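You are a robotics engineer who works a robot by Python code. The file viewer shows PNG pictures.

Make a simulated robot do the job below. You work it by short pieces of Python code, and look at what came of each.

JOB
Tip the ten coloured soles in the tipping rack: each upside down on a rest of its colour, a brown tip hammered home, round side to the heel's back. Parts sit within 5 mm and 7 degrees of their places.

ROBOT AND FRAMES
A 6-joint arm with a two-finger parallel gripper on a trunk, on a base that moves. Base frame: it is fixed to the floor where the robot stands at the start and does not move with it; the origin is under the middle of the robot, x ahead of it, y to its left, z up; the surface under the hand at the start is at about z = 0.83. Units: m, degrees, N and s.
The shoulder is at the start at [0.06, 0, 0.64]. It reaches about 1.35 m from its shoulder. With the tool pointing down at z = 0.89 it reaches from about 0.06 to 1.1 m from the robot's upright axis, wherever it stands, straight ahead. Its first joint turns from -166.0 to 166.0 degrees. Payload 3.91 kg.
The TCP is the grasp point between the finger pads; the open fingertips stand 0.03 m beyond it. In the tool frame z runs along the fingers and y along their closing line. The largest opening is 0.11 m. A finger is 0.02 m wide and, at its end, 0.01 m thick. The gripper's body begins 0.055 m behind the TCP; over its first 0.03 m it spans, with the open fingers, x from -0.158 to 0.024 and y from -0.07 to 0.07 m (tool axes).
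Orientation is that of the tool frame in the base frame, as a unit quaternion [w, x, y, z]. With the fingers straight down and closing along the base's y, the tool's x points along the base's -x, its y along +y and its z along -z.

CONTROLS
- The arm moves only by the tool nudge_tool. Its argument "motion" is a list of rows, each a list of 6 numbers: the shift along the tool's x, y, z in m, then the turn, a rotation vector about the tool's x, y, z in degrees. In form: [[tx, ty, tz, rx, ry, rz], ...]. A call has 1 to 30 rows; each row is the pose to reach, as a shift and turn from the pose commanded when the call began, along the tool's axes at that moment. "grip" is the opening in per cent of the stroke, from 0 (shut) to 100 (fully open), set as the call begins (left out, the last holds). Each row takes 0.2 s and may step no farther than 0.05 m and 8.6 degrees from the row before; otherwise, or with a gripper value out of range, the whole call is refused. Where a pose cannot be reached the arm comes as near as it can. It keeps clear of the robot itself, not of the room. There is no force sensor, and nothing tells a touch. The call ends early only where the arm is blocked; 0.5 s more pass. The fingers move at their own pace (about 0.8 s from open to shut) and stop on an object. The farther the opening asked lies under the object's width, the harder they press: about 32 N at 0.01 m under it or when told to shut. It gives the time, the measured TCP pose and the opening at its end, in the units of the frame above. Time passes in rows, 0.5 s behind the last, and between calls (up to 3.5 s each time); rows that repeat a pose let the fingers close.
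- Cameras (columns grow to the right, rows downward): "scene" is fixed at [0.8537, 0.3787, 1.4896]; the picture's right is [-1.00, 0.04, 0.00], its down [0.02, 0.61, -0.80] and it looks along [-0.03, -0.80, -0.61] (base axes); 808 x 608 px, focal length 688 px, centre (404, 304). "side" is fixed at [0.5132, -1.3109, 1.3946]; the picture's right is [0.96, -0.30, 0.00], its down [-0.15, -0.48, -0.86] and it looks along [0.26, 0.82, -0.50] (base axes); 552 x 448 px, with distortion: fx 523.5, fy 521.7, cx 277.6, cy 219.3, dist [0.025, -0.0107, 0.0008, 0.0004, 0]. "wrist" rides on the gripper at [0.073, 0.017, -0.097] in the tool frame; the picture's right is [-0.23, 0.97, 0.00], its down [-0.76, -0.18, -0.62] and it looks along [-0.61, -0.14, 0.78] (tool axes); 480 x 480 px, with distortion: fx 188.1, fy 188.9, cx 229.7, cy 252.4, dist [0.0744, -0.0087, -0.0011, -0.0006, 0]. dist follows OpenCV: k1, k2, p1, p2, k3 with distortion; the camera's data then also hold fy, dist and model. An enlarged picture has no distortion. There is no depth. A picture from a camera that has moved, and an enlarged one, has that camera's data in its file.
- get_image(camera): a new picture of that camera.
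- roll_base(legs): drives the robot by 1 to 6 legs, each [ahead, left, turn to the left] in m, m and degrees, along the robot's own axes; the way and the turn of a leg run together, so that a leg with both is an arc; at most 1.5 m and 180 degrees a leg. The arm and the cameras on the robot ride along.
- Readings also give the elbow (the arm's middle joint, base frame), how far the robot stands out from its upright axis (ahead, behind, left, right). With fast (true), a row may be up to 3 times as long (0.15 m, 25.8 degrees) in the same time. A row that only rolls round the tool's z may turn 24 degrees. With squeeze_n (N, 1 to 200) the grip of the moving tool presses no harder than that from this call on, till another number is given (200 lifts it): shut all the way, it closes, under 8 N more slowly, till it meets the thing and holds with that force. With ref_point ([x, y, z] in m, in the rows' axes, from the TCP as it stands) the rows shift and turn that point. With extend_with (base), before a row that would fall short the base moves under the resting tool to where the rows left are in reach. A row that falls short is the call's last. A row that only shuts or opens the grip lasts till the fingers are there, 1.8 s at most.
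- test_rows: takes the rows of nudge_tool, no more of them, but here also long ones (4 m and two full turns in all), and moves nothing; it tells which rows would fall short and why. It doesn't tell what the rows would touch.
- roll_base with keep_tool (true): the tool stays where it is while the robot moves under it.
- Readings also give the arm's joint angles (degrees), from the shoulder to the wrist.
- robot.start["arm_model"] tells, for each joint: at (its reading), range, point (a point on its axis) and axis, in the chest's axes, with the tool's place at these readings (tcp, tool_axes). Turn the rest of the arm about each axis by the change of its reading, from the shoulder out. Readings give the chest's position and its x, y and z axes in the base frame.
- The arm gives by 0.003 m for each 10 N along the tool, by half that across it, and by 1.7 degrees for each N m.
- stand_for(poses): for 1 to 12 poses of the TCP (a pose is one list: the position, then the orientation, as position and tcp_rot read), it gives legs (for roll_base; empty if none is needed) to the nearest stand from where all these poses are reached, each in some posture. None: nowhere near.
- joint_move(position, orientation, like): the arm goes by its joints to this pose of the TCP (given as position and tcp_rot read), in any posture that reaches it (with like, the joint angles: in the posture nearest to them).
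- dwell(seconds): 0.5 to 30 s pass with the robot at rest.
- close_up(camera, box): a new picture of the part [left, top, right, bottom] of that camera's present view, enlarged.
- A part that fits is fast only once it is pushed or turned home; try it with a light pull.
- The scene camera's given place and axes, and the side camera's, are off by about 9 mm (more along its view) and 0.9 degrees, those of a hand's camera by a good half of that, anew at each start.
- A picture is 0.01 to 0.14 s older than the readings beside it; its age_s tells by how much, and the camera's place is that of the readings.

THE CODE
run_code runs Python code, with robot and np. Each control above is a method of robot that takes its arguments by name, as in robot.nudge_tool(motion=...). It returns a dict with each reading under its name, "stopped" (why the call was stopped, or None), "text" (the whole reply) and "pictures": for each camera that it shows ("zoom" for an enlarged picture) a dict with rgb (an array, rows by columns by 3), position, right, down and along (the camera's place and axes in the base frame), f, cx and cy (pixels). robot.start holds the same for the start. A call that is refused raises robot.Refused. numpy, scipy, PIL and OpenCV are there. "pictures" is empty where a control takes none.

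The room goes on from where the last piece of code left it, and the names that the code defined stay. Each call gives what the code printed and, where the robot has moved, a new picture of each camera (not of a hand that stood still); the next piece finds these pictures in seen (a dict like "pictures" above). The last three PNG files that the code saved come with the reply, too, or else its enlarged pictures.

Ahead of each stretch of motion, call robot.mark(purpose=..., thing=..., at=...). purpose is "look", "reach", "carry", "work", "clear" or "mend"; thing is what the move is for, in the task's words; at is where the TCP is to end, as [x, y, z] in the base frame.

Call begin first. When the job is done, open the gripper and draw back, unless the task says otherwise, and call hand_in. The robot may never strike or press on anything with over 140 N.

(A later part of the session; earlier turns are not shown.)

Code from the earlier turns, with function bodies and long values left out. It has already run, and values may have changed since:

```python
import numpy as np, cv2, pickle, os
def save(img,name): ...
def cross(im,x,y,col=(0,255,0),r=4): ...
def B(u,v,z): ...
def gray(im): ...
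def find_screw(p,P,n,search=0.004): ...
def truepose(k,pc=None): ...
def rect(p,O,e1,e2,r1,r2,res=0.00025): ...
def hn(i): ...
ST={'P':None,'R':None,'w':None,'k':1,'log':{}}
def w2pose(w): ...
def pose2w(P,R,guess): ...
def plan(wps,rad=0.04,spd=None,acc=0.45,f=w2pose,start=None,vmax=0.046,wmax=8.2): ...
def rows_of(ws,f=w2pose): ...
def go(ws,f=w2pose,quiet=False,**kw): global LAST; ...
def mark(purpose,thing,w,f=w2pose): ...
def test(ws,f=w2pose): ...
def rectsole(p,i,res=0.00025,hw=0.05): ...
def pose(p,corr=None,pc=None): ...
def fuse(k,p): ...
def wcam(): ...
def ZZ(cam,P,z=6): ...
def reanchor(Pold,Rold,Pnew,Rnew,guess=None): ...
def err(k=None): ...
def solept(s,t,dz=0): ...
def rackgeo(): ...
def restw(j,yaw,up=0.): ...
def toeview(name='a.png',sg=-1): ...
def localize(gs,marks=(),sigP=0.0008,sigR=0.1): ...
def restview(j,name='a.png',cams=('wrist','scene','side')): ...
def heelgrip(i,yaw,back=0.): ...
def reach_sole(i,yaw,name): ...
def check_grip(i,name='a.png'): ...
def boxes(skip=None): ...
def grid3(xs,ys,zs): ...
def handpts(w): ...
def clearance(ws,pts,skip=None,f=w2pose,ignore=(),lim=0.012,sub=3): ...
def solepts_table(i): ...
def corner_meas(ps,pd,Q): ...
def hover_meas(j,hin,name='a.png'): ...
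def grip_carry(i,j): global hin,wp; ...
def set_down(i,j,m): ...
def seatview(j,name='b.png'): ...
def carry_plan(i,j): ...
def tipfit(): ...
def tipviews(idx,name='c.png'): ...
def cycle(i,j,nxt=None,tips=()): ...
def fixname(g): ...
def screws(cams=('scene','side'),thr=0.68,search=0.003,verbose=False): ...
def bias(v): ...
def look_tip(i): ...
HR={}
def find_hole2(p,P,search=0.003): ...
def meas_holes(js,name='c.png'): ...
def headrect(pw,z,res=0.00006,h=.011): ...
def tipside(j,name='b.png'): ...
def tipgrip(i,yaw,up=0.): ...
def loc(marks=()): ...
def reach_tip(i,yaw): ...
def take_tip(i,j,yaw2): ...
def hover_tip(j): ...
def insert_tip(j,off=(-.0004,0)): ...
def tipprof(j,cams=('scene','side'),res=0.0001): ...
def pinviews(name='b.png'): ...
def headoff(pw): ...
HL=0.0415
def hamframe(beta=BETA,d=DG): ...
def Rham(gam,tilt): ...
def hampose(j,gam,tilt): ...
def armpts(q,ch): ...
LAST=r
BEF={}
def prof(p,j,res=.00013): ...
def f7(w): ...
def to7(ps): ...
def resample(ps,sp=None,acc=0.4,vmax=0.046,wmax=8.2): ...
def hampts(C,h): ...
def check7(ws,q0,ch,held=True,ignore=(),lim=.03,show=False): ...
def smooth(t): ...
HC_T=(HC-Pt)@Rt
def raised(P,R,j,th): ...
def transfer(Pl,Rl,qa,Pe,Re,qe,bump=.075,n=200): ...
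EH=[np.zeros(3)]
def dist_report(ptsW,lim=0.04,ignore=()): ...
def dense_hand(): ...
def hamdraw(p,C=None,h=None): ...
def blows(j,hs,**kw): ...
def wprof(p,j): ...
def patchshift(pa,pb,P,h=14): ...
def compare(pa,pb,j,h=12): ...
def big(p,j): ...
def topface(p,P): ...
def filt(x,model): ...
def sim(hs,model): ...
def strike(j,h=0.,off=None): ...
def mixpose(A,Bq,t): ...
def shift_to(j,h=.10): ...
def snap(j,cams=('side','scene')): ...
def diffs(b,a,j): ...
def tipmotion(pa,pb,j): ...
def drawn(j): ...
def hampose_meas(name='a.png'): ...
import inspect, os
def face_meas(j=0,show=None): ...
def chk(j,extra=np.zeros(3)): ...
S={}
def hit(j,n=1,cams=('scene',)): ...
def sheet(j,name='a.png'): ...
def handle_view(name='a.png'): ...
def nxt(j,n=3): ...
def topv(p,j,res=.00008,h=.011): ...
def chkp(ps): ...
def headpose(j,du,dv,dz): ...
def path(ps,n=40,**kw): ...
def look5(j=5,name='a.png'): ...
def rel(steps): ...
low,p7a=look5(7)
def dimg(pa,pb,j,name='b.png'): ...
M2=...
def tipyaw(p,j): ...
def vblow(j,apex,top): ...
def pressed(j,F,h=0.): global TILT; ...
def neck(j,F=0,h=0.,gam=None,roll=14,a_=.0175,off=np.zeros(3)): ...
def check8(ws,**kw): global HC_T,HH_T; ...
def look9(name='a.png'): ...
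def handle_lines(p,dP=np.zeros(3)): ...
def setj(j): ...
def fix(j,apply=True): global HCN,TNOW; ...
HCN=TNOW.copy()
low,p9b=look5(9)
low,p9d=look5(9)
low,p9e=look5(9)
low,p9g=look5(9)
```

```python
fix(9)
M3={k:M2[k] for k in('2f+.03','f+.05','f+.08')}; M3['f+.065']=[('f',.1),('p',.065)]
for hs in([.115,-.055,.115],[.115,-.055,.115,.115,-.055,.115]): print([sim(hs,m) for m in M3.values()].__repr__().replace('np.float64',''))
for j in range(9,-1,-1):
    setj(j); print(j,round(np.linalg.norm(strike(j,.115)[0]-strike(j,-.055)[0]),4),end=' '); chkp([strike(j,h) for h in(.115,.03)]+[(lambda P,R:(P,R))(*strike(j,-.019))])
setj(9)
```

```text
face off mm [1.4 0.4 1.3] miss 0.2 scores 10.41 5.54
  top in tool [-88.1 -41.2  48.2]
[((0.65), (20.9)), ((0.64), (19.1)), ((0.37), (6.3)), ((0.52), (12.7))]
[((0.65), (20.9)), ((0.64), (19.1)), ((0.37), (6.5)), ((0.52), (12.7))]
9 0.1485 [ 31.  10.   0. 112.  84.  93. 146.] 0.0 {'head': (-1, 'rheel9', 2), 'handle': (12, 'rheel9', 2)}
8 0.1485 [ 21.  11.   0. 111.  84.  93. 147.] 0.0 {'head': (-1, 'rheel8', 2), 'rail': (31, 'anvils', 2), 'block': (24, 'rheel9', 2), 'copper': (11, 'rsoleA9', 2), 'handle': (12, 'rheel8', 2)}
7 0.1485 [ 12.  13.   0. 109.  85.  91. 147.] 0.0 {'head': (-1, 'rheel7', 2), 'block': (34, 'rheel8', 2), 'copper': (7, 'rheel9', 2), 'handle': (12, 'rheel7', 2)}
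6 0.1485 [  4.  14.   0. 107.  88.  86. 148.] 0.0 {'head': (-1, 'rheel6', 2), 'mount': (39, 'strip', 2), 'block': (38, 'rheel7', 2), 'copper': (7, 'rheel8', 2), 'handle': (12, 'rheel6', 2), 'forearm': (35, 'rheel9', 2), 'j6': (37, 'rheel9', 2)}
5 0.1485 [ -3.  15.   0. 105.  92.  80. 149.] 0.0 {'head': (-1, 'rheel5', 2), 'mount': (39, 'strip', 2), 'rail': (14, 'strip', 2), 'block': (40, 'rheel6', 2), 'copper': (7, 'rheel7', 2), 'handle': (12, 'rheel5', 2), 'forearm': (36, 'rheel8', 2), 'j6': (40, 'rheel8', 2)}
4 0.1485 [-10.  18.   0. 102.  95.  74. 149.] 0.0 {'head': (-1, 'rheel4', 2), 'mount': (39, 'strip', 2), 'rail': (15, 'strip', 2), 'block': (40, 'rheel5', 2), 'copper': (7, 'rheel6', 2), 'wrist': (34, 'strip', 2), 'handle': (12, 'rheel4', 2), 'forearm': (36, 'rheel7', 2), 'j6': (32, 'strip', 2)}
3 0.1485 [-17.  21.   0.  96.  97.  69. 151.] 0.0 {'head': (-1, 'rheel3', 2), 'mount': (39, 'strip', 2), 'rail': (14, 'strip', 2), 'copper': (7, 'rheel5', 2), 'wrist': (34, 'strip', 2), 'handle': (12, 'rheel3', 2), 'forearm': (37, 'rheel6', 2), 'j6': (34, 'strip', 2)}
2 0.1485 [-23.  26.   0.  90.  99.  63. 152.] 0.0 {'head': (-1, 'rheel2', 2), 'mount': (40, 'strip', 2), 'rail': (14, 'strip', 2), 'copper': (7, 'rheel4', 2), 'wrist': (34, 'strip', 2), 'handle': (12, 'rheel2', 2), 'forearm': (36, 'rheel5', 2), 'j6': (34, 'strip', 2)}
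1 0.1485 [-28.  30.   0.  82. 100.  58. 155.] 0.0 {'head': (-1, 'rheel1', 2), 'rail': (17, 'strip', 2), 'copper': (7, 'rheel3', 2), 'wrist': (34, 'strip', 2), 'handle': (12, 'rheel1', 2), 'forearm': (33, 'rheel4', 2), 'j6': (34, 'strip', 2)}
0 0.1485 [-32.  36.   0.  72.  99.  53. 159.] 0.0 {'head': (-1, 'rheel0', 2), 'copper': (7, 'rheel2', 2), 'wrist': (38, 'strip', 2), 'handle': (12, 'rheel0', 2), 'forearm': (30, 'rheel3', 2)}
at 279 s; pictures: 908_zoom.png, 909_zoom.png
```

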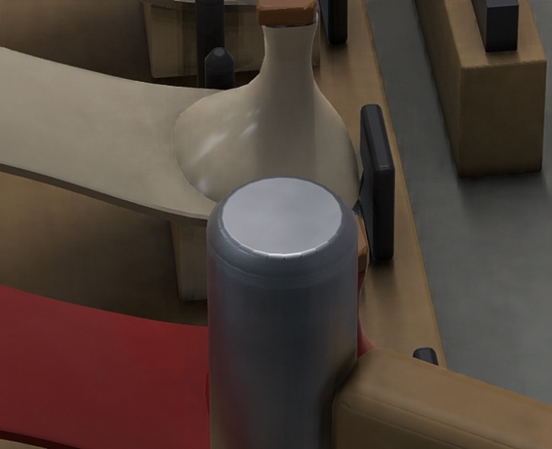

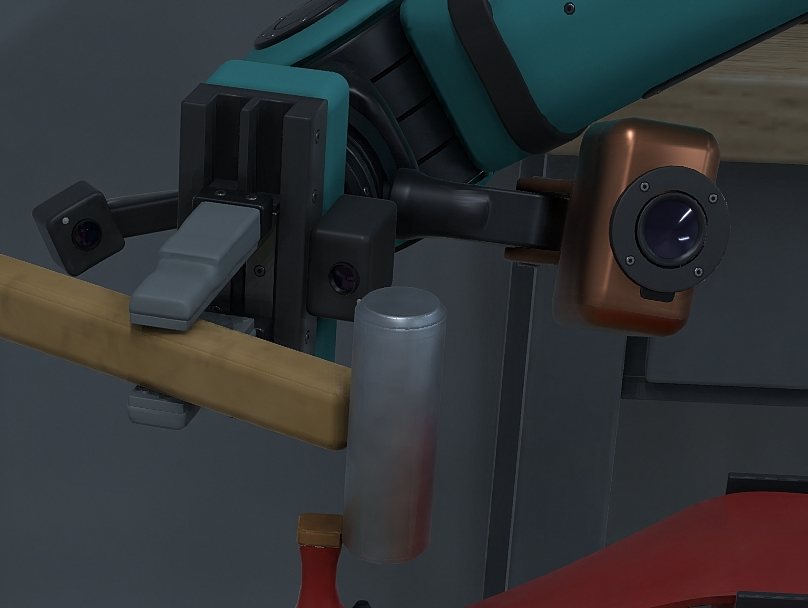

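```python
TOP,APEX=.115,-.055
def three(j,n=3):
    S[j]=[snap(j,('scene',))]
    hs=[APEX,TOP]+[TOP,APEX,TOP]*(n-1)
    d=np.linalg.norm(strike(j,APEX)[0]-ST['P'])
    if d>.1495: hs[0]=APEX+(d-.1495)/.87+.0002; print('first apex',hs[0])
    blows(j,hs)
    if LAST['stopped']: raise RuntimeError('stopped')
    S[j].append(snap(j,('scene',))); print('  tip',tipmotion(S[j][-2]['scene'],S[j][-1]['scene'],j),tipyaw(S[j][0]['scene'],j),'->',tipyaw(S[j][-1]['scene'],j)); fix(j)
    A_,B_=big(S[j][0]['scene'],j),big(S[j][1]['scene'],j)
    save(np.hstack([cv2.resize(x.astype(np.uint8),(275,275)) for x in(A_,B_,np.clip(np.abs(A_-B_)*4,0,255))]+[cv2.resize(topv(s['scene'],j),(275,275)) for s in S[j]]),'a.png')
j=9; setj(j)
robot.mark(purpose='work',thing='brown tip',at=list(strike(j,0)[0]))
P0,R0=ST['P'].copy(),ST['R'].copy()
go(path([(P0+B(-.004,0,.002),R0),headpose(9,-.02,.004,.02),strike(9,TOP)],acc=.6),f=f7)
three(9)
```

```text
k 170 t 280.3 rows 4 read-cmd mm [ 2.5 -0.   0.8] deg [-0.08  0.2  -0.14] grip 0.0238 q [31.9, 7.1, 0.0, 107.3, 95.0, 99.4, 158.6] stopped None
k 171 t 282.5 rows 8 read-cmd mm [-0.3  0.3 -0.6] deg [0.09 0.08 0.24] grip 0.0238 q [31.8, 7.0, 0.0, 107.6, 95.1, 99.7, 158.3] stopped None
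  tip (array([0.167, 0.019]), array([-0.43, -0.43], dtype=float32), 0.8724) [-2.3, -1.5] -> [-2.0, -1.6]
face off mm [-3.  -0.  -3.3] miss 0.2 scores 14.03 4.83
  top in tool [-89.9 -40.5  47.7]
at 283 s; pictures: scene, wrist, side, a.png
```

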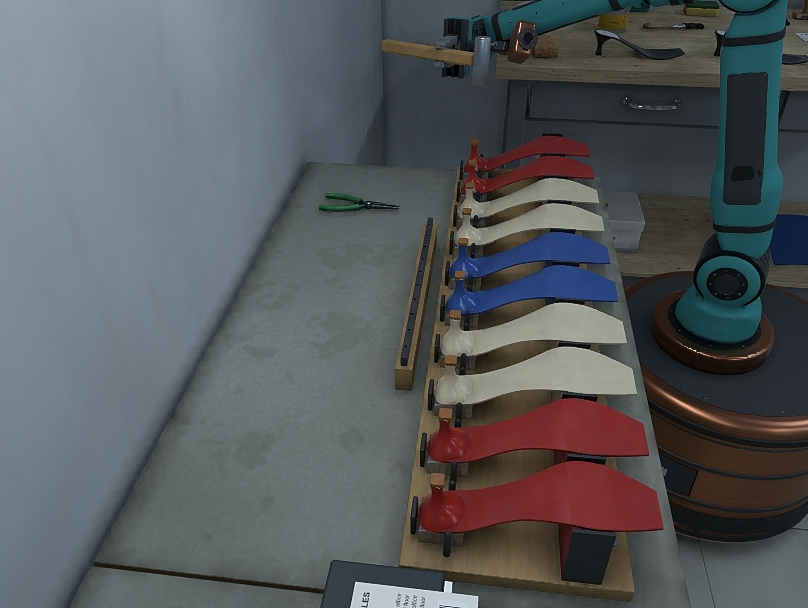

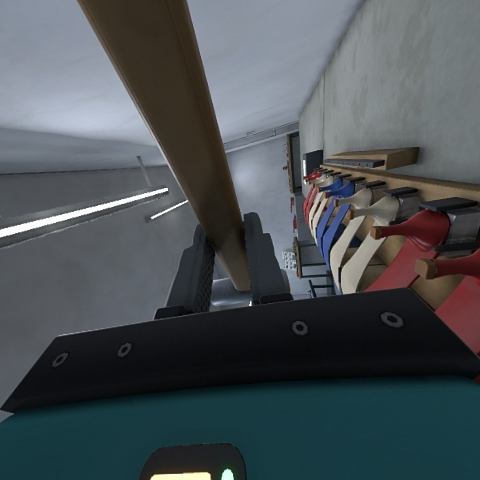

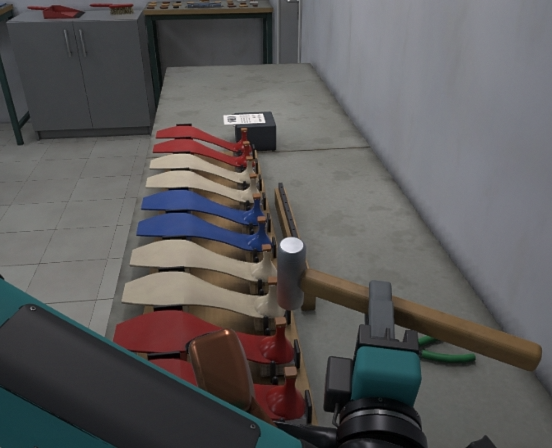

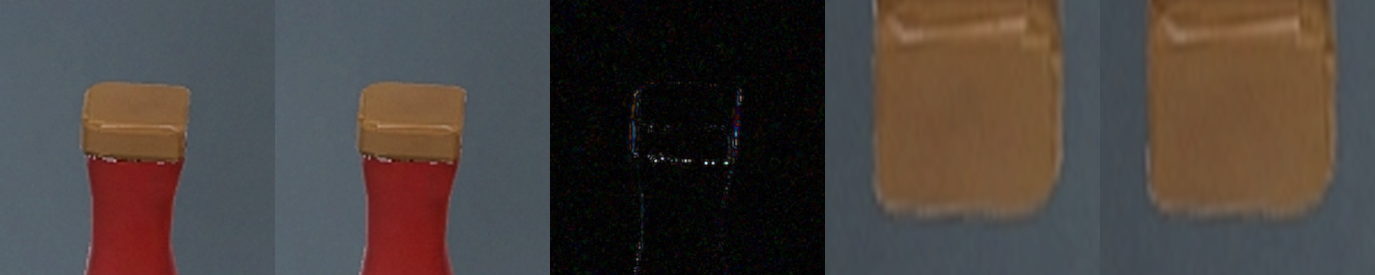

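```python
def nxt(j,n=3):
    setj(j); robot.mark(purpose='work',thing='brown tip',at=list(strike(j,0)[0]))
    go(shift_to(j,TOP),f=f7); three(j,n)
nxt(8,2)
```

```text
k 172 t 283.8 rows 4 read-cmd mm [0.  2.  0.2] deg [ 0.21  0.09 -0.09] grip 0.0238 q [22.2, 8.6, 0.0, 105.7, 95.3, 99.8, 158.8] stopped None
k 173 t 286.0 rows 5 read-cmd mm [-1.1  1.8  2.2] deg [-0.26 -0.03  0.15] grip 0.0238 q [22.1, 8.5, 0.0, 105.5, 94.8, 99.8, 158.9] stopped None
  tip (array([0.174, 0.053]), array([-0.09,  1.13], dtype=float32), 0.9963) [-1.9, -2.7] -> [-1.9, -2.2]
face off mm [-5.1 -2.4 -1.2] miss 0.3 scores 11.82 4.87
  top in tool [-92.2 -40.8  43.3]
at 286 s; pictures: scene, wrist, side, a.png
```

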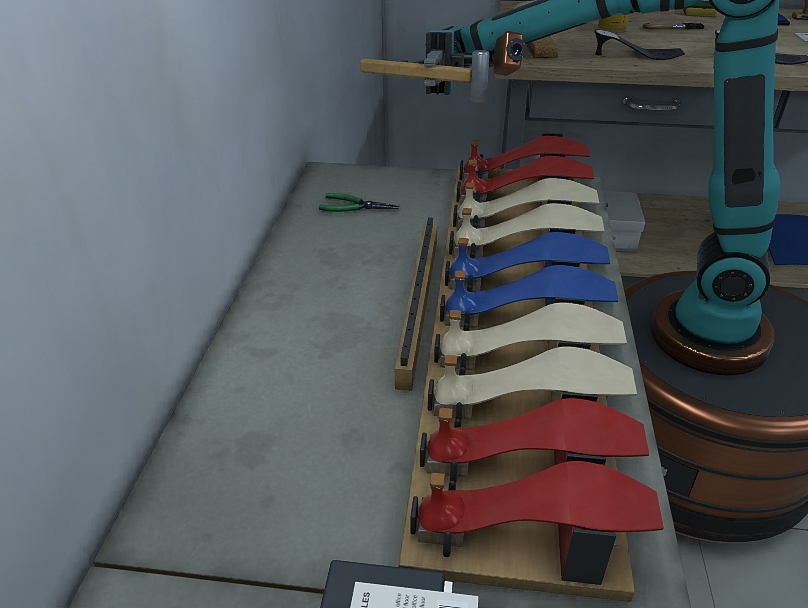

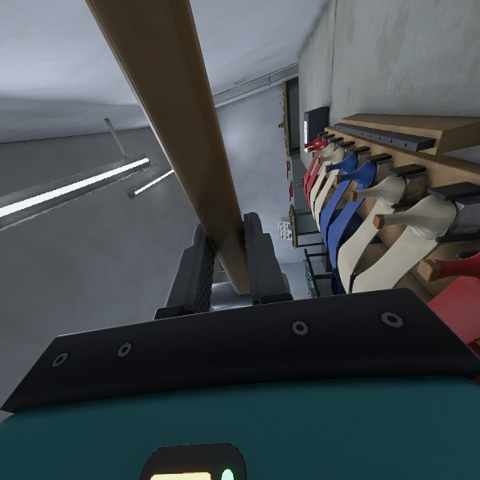

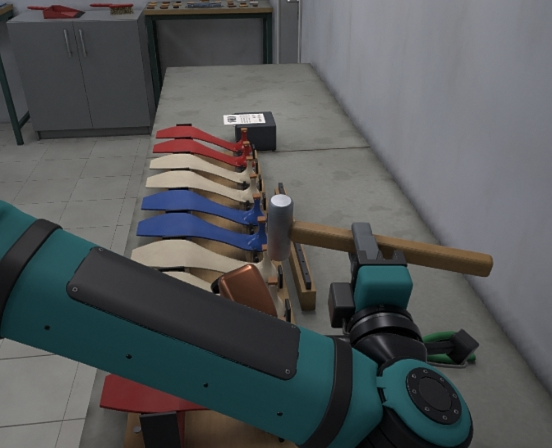

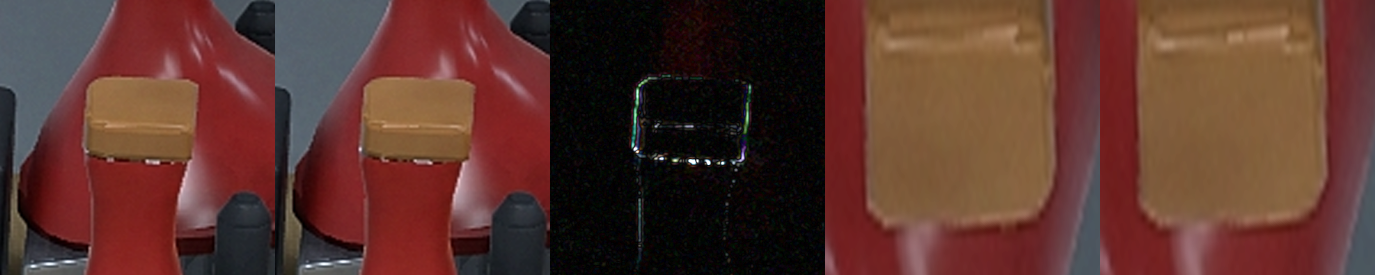

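```python
p=ZZ('scene',HR[9],6); d=np.abs(p['rgb'].astype(float)-S[9][-1]['scene']['rgb']); save(np.clip(d*5,0,255).astype(np.uint8),'c.png')
j=7; setj(j); tg=headpose(7,-.0265,-.006,-.0045)
ws=path([headpose(7,-.0275,-.008,.025),tg],acc=.35); check8(ws)
robot.mark(purpose='mend',thing='brown tip',at=list(tg[0]))
go(ws,f=f7); low,q0=look5(7)
```

```text
rows 6 joint margin 14 {'head': (5, 'rheel7', 6), 'copper': (15, 'rsoleA8', 6), 'rail': (26, 'rbell8', 6), 'block': (23, 'rheel8', 6), 'wrist': (24, 'rheel9', 6), 'handle': (25, 'rheel7', 6), 'j6': (29, 'rheel9', 6)}
k 174 t 288.5 rows 6 read-cmd mm [1.8 1.4 0.2] deg [ 0.32  0.37 -0.03] grip 0.0238 q [12.8, 10.2, 0.0, 111.1, 86.6, 92.3, 148.3] stopped None
face off mm [0.3 0.  1.7] miss 0.1 scores 8.71 5.83
lower face rel. tip top [-26.7  -5.5  -2.8] miss 0.1
yaw [-10.2, -0.1]
at 289 s; pictures: scene, wrist, side, c.png, a.png
```

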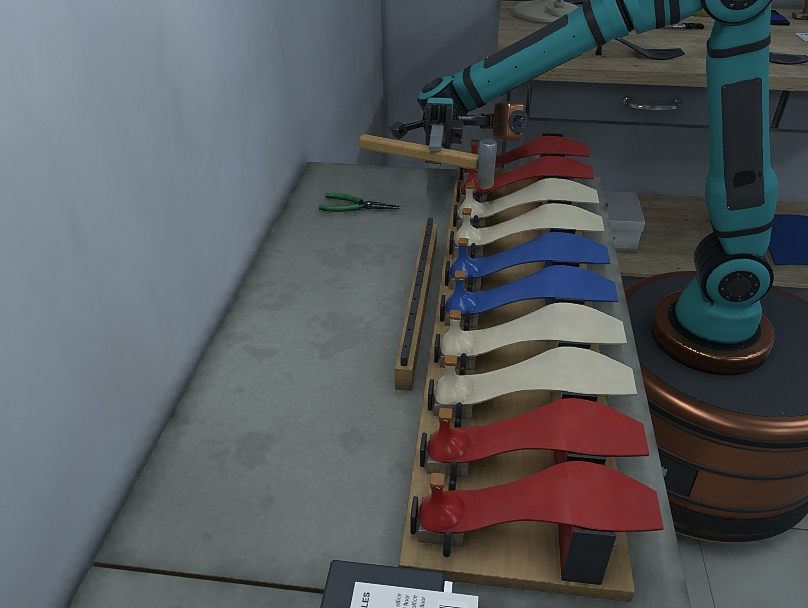

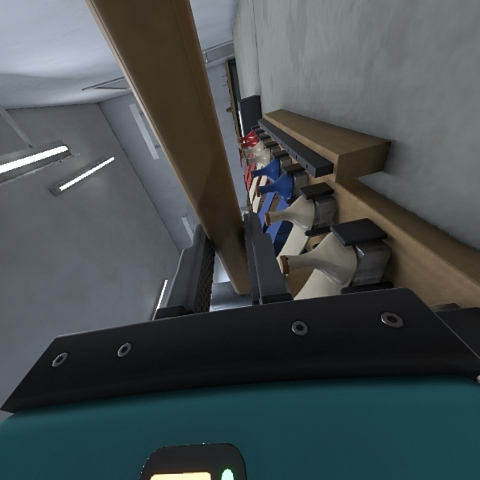

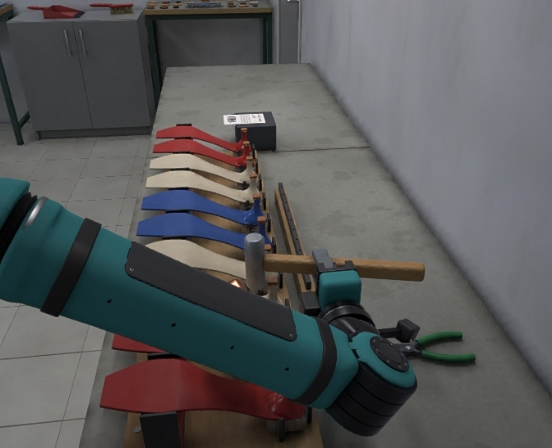

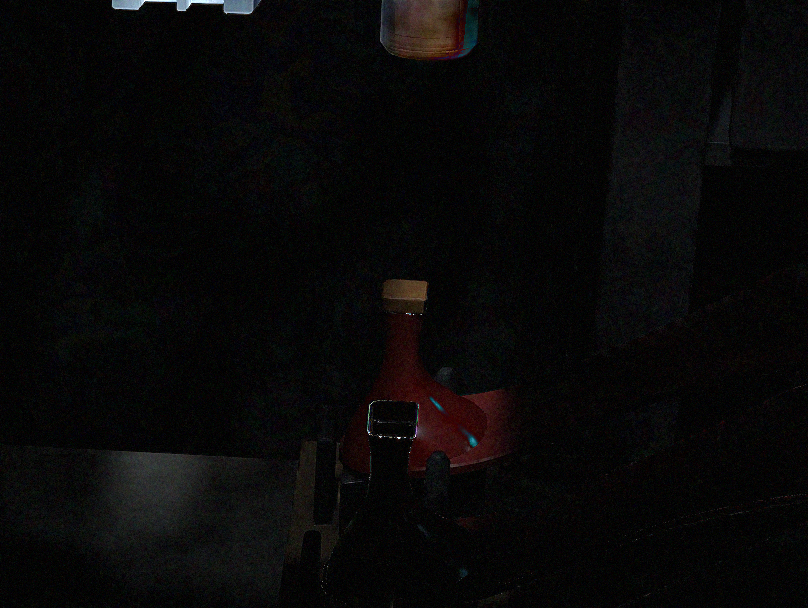

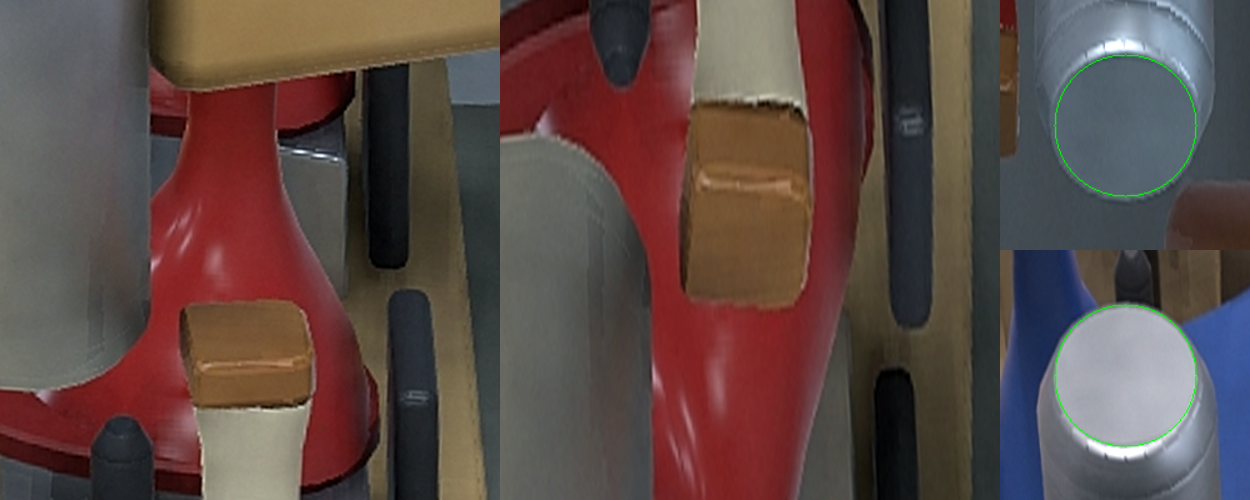

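```python
rel([(2.2,0,-1.2),(3.4,-.3,-1.6),(4.0,-.7,-1.6),(4.5,-1.1,-1.6)])
low,q1=look5(7)
save(np.hstack([topv(p,7,.00006) for p in(p7a,q0,q1)]),'b.png')
```

```text
k 175 t 289.7 rows 4 read-cmd mm [ 1.5  1.8 -0.2] deg [0.31 0.45 0.05] grip 0.0238 q [12.8, 10.7, 0.0, 110.8, 86.6, 92.3, 148.2] stopped None
face off mm [0.1 0.3 0.8] miss 0.0 scores 8.06 6.13
lower face rel. tip top [-22.5  -6.3  -5.4] miss 0.0
yaw [-5.3, 0.0]
at 290 s; pictures: scene, wrist, side, a.png, b.png
```

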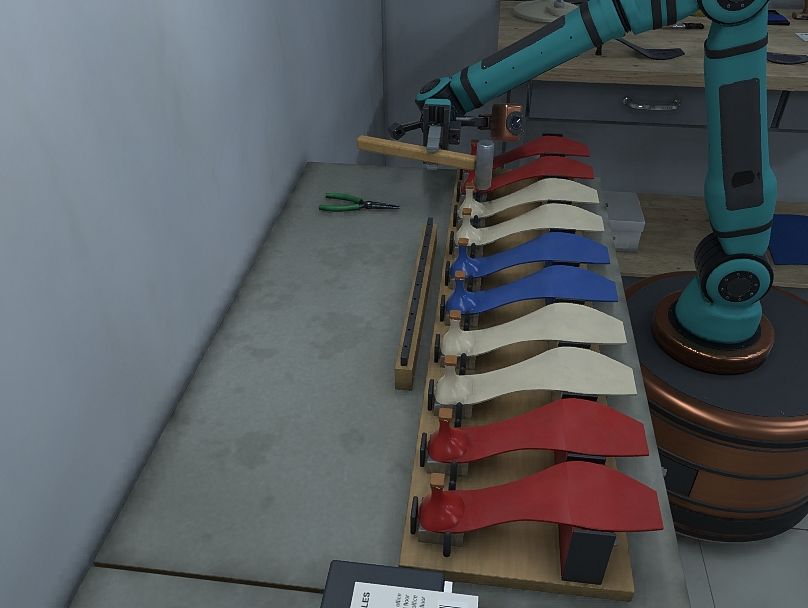

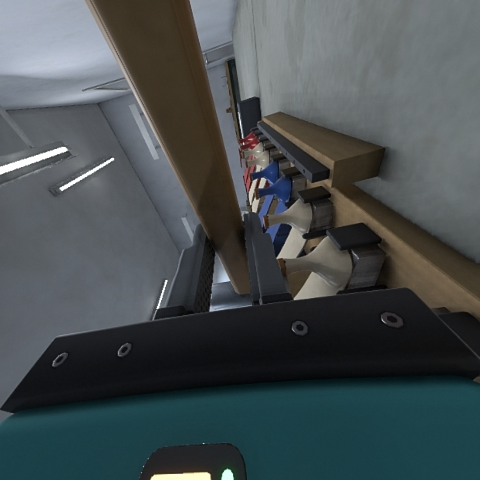

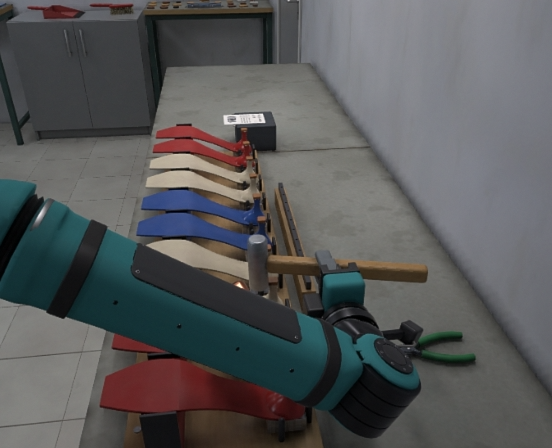

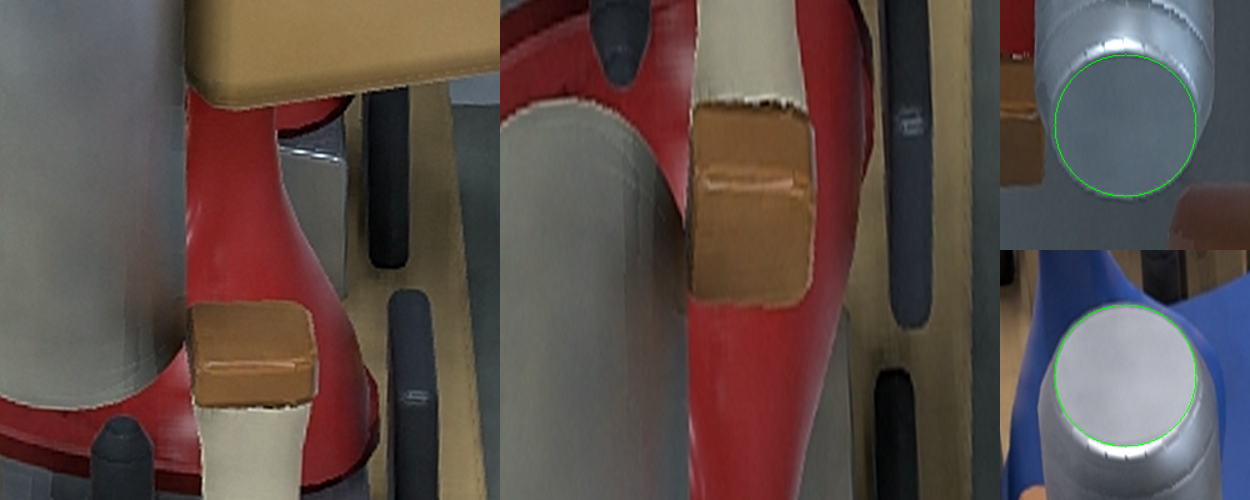

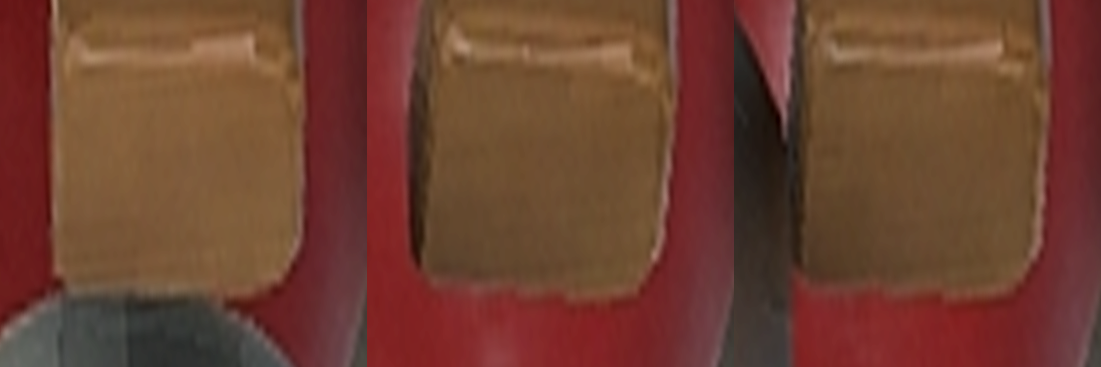

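```python
def up_and_three(j):
    setj(j); robot.mark(purpose='work',thing='brown tip',at=list(strike(j,0)[0]))
    P0,R0=ST['P'].copy(),ST['R'].copy()
    go(path([(P0+B(-.004,0,.002),R0),headpose(j,-.021,-.005,.02),strike(j,TOP)],acc=.6),f=f7); three(j)
up_and_three(7)
```

```text
k 176 t 291.0 rows 4 read-cmd mm [-0.4  0.6 -1.2] deg [ 0.16  0.46 -0.19] grip 0.0238 q [13.0, 10.0, 0.0, 103.8, 96.6, 96.7, 159.2] stopped None
k 177 t 293.6 rows 8 read-cmd mm [2.7 0.1 1.7] deg [ 0.13 -0.06  0.11] grip 0.0238 q [12.9, 10.3, 0.0, 103.2, 96.4, 96.8, 159.1] stopped None
  tip (array([0.218, 0.01 ]), array([-0.1,  1. ], dtype=float32), 0.9891) [-6.2, 0.0] -> [-5.3, 1.1]
face off mm [-0.8 -3.  -1.6] miss 0.0 scores 10.91 6.18
  top in tool [-94.  -41.   41.9]
at 294 s; pictures: scene, wrist, side, a.png
```

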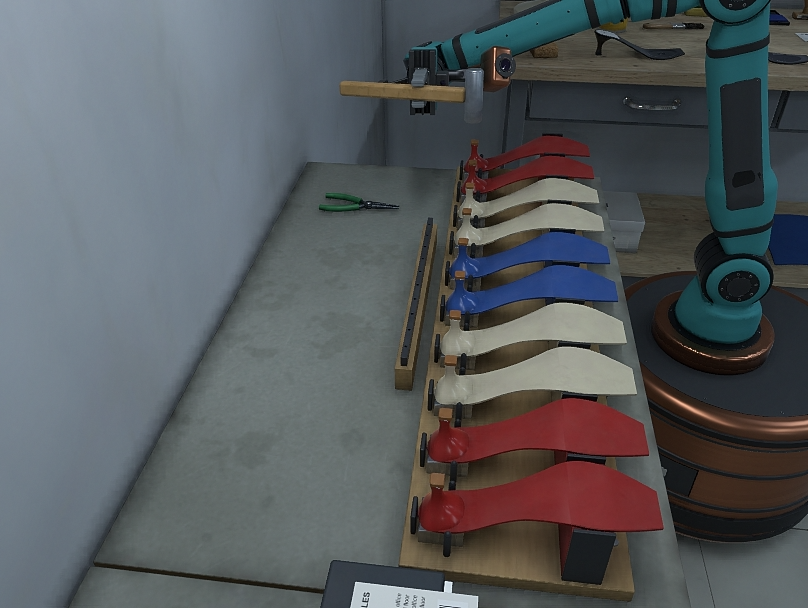

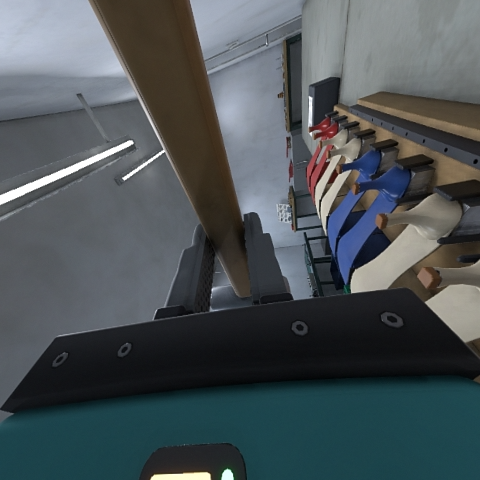

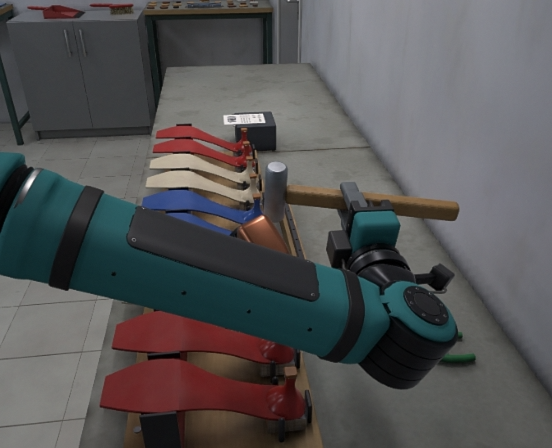

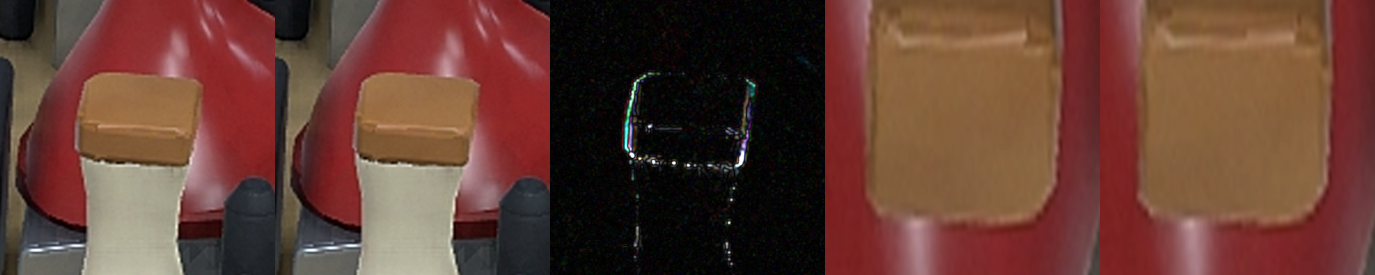

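```python
j=5; setj(j); tg=headpose(5,-.026,-.006,-.0055)
ws=path([headpose(6,-.015,.02,.06),headpose(5,-.027,-.008,.025),tg],acc=.35); check8(ws)
robot.mark(purpose='mend',thing='brown tip',at=list(tg[0]))
go(ws,f=f7); low,q0=look5(5)
```

```text
rows 8 joint margin 13 {'head': (4, 'rheel5', 8), 'copper': (16, 'rsoleA6', 8), 'rail': (24, 'strip', 8), 'block': (26, 'rheel6', 8), 'handle': (24, 'rheel5', 8), 'forearm': (30, 'rheel8', 8), 'j6': (29, 'rheel8', 8)}
k 178 t 296.4 rows 8 read-cmd mm [ 2.1 -0.3  1. ] deg [ 0.02 -0.01  0.14] grip 0.0238 q [-3.6, 13.1, 0.0, 107.1, 93.2, 80.8, 148.9] stopped None
face off mm [-0.8 -1.9  1.2] miss 0.1 scores 7.28 7.54
lower face rel. tip top [-26.8  -7.9  -4.3] miss 0.1
yaw [-5.9, -5.4]
at 296 s; pictures: scene, wrist, side, a.png
```

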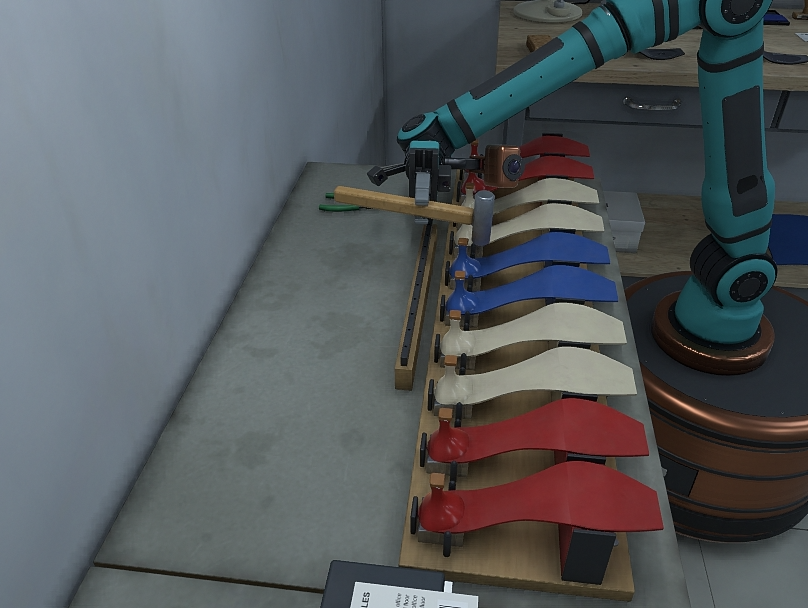

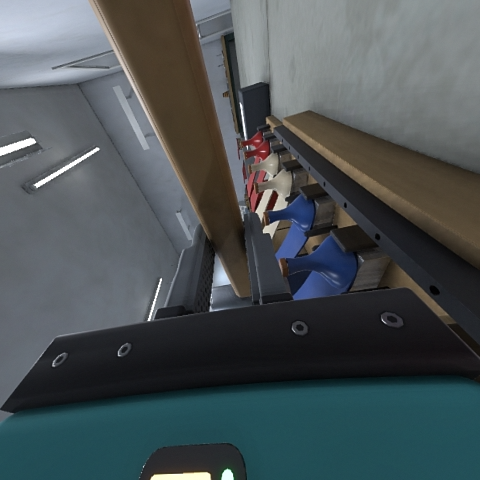

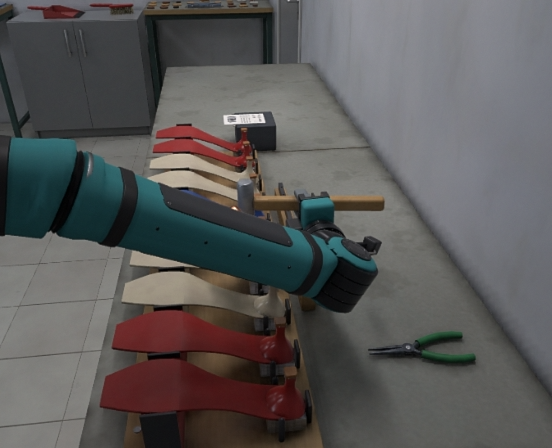

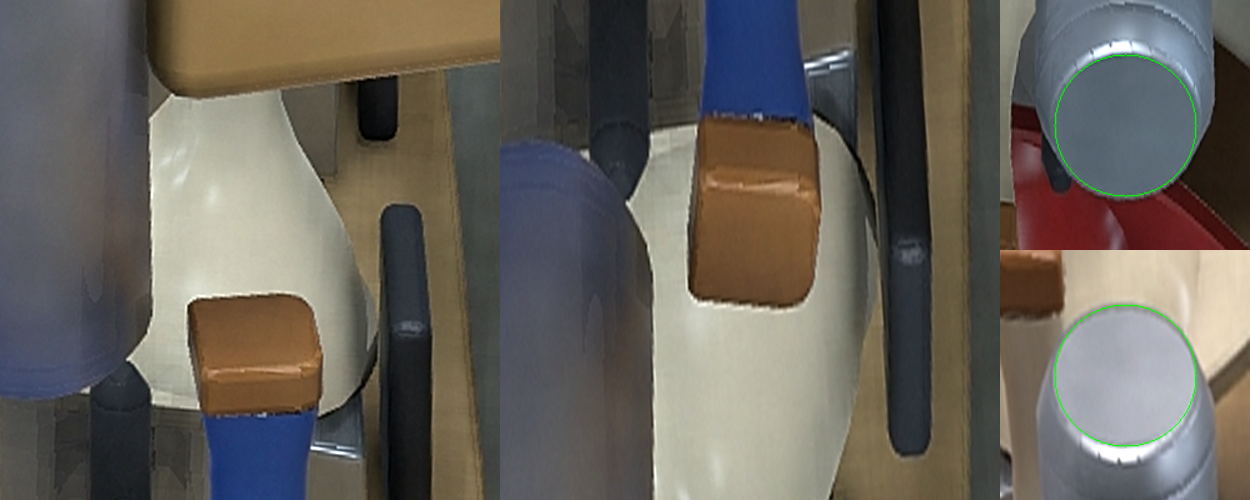

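```python
rel([(2.8,1.6,-.7),(4.3,1.9,-.8),(4.9,1.5,-.8),(5.35,1.1,-.8)])
low,q1=look5(5)
save(np.hstack([topv(p,5,.00006) for p in(BEF[5]['scene'],q0,q1)]),'b.png')
```

```text
k 179 t 297.5 rows 4 read-cmd mm [0.9 1.5 0.4] deg [ 0.02 -0.01  0.14] grip 0.0238 q [-3.7, 13.7, 0.0, 106.6, 93.3, 80.8, 148.9] stopped None
face off mm [-1.1 -1.   0.5] miss 0.0 scores 7.06 7.83
lower face rel. tip top [-21.7  -5.9  -5.8] miss 0.0
yaw [-2.5, -3.8]
at 298 s; pictures: scene, wrist, side, a.png, b.png
```

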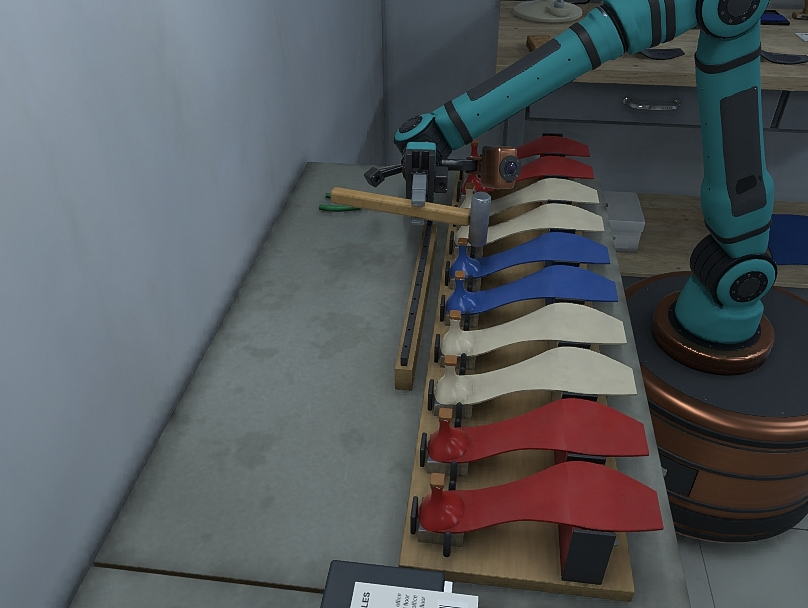

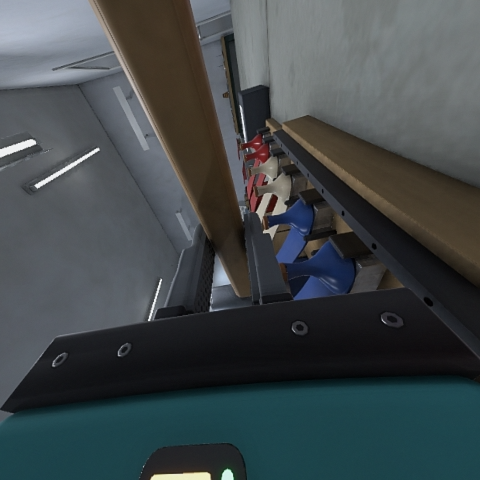

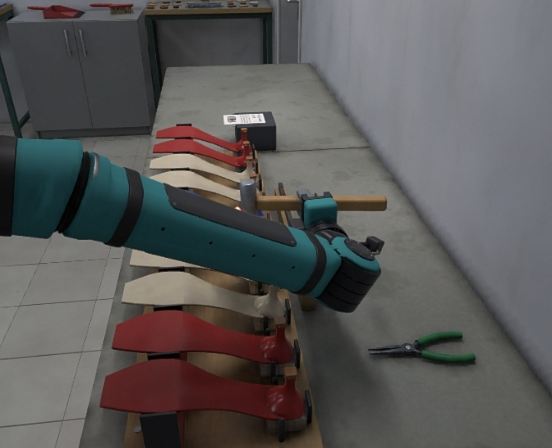

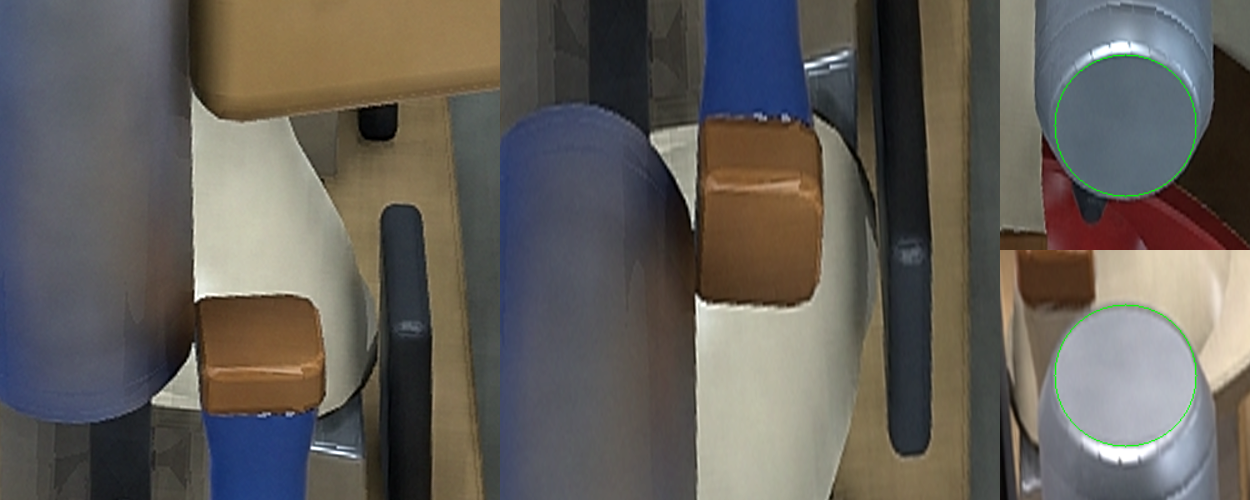

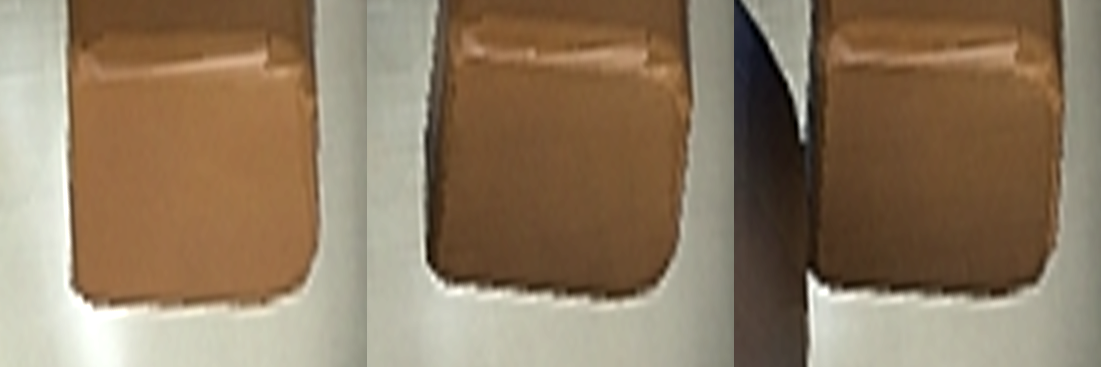

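```python
fix(5); up_and_three(5)
```

```text
face off mm [-1.1 -1.   0.5] miss 0.0 scores 7.06 7.8
  top in tool [-94.5 -41.5  40.7]
k 180 t 298.9 rows 4 read-cmd mm [ 1.5 -0.9  1.4] deg [0.14 0.22 0.06] grip 0.0238 q [-3.0, 13.3, 0.0, 99.3, 101.5, 85.0, 158.5] stopped None
k 181 t 301.0 rows 8 read-cmd mm [ 2.9 -0.3 -2.4] deg [-0.29 -0.25  0.11] grip 0.0238 q [-2.9, 13.5, 0.0, 99.2, 101.1, 84.9, 157.9] stopped None
  tip (array([0.456, 0.017]), array([-0.51,  1.02], dtype=float32), 0.9924) [-2.6, -3.3] -> [-2.2, -2.5]
face off mm [-5.6  5.3 -1.8] miss 0.5 scores 1.29 5.23
  top in tool [-101.2  -44.4   47.9]
at 301 s; pictures: scene, wrist, side, a.png
```

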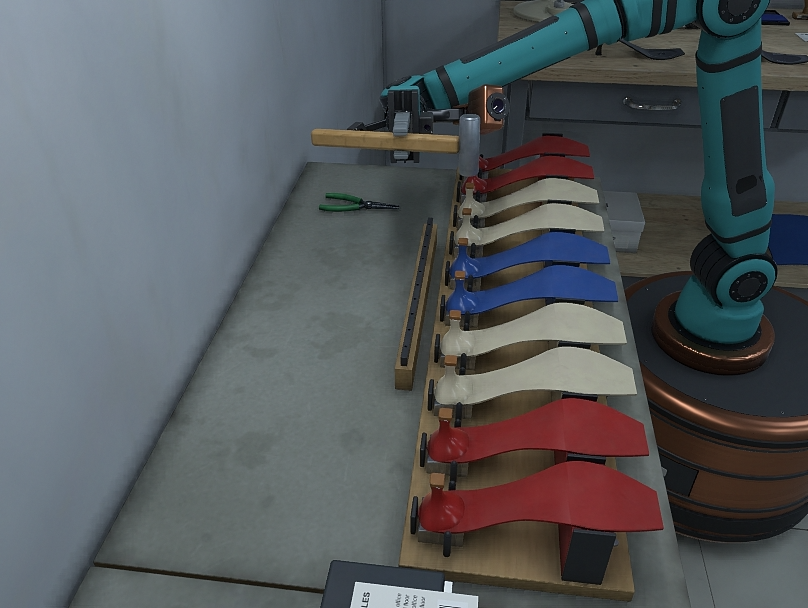

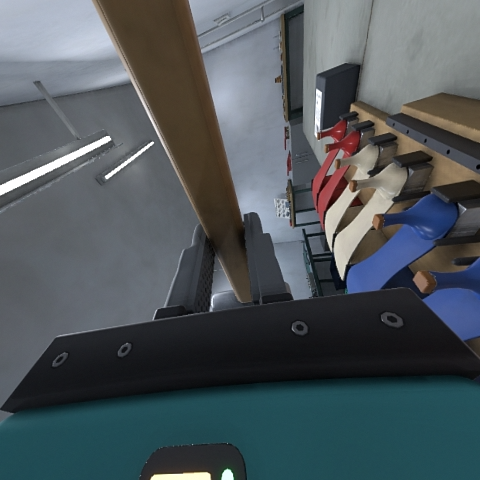

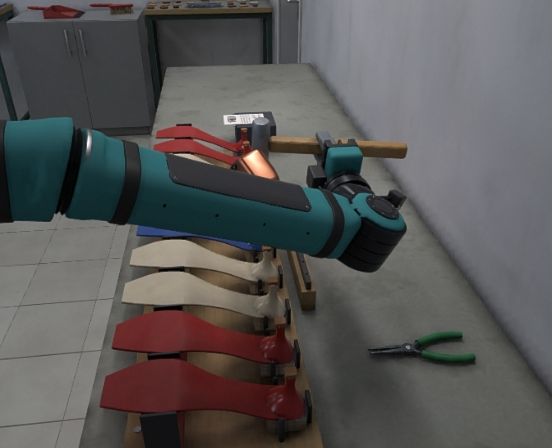

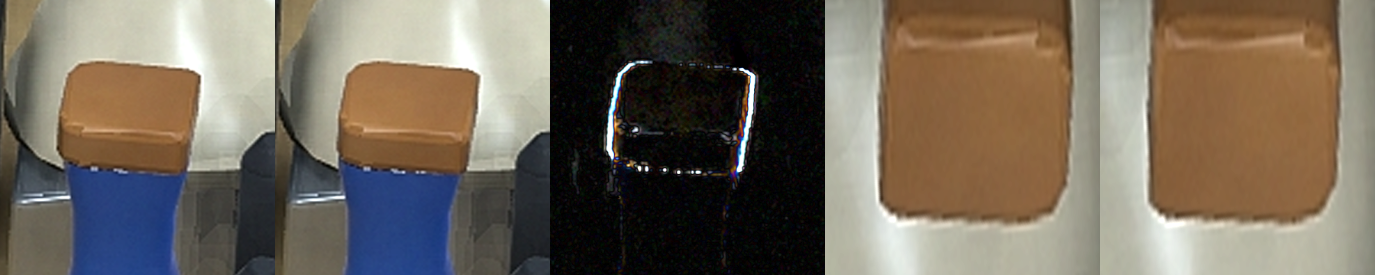

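```python
TNOW=np.array([-.097,0,.038]); setj(5)
d,e,it=face_meas(5); save(np.hstack([cv2.resize(i,(400,400)) for i in it]),'a.png')
P=ST['P']+ST['R']@(HC_T-[0,HL,0])+EH[0]
save(np.clip(ZZ('side',P,6)['rgb']*1.5,0,255).astype(np.uint8),'b.png')
t=fix(5,False)
```

```text
face off mm [-1.9  1.9 -4.4] miss 0.5 scores 3.51 7.18
face off mm [-1.9  1.9 -4.4] miss 0.5 scores 3.55 7.2
  top in tool [-100.6  -42.9   40.6]
at 301 s; pictures: a.png, b.png
```

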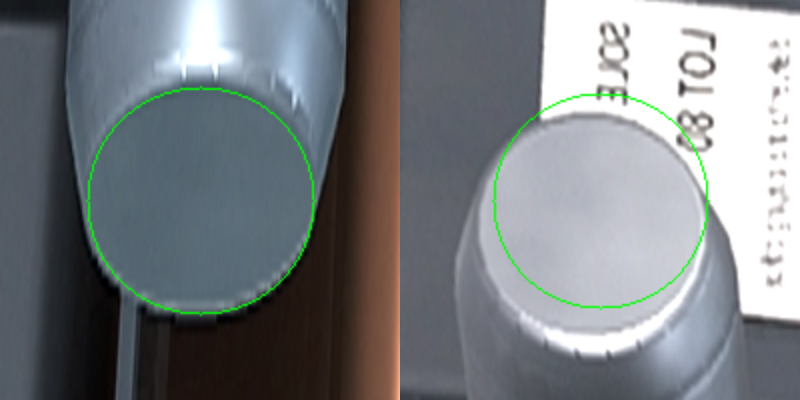

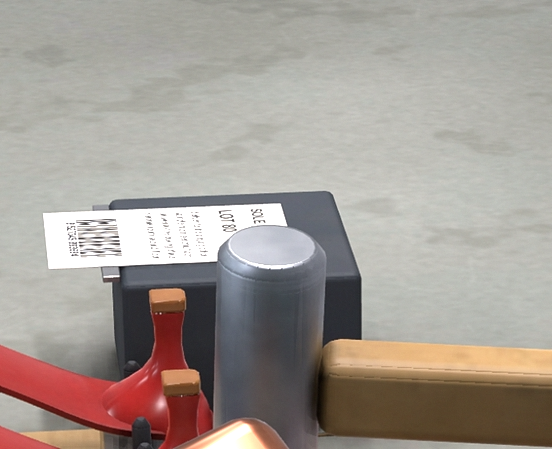

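```python
src=inspect.getsource(face_meas)
src=src.replace("P=ST['P']+ST['R']@(HC_T-[0,HL,0])+EH[0]; n=-ST['R'][:,1]","Pc=ST['P']+ST['R']@(HC_T-[0,HL,0])+EH[0]; Pt,Rt=truepose(ST['k']); P=Pt+Rt@(TNOW-[0,HL,0]); n=-Rt[:,1]").replace("for dx in range(-36,37) for dy in range(-40,41)","for dx in range(-40,41) for dy in range(-75,76)").replace("d=Q-P\n","d=Q-Pc; SCORE[:]=b[0],best[0]\n")
SCORE=[0,0]; exec(src)
def fix(j,apply=True):
    global TNOW,HCN
    d,e,it=face_meas(j); Pt,Rt=truepose(ST['k']); top=ST['P']+ST['R']@(HC_T-[0,HL,0])+EH[0]+d; t=(top-Pt)@Rt
    ok=e<.0005 and abs(t[1]+HL)<.0016 and min(SCORE)>3.8
    print('  top in tool',(t*1000).round(1),'ok' if ok else 'NOT USED'); save(np.hstack([cv2.resize(i,(200,200)) for i in it]),'c.png')
    if apply and ok: TNOW=TNOW*.2+t*[.8,0,.8]; HCN=TNOW.copy(); setj(j)
    return t
t=fix(5); print(TNOW)
Pt,Rt=truepose(ST['k']); p=ZZ('side',Pt+Rt@[0.01,-.012,.01],3.5); im=np.clip(rect(p,Pt+Rt@[0,-.0119,0],Rt[:,0],-Rt[:,2],(-.12,.16),(-.08,.07),.0003)*1.4,0,255).astype(np.uint8)
for x,z in((-.01,.03),(.01,.03),(0,0),(-.01,0),(.01,0)): cross(im,(x+.12)/.0003,(.08-z)/.0003,r=3)
save(im,'a.png')
```

```text
face off mm [-1.2  0.2 -5.1] miss 0.29 scores 10.27 6.82
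  top in tool [-100.1  -42.5   38.8] ok
[-0.0995  0.      0.0387]
at 301 s; pictures: c.png, a.png
```

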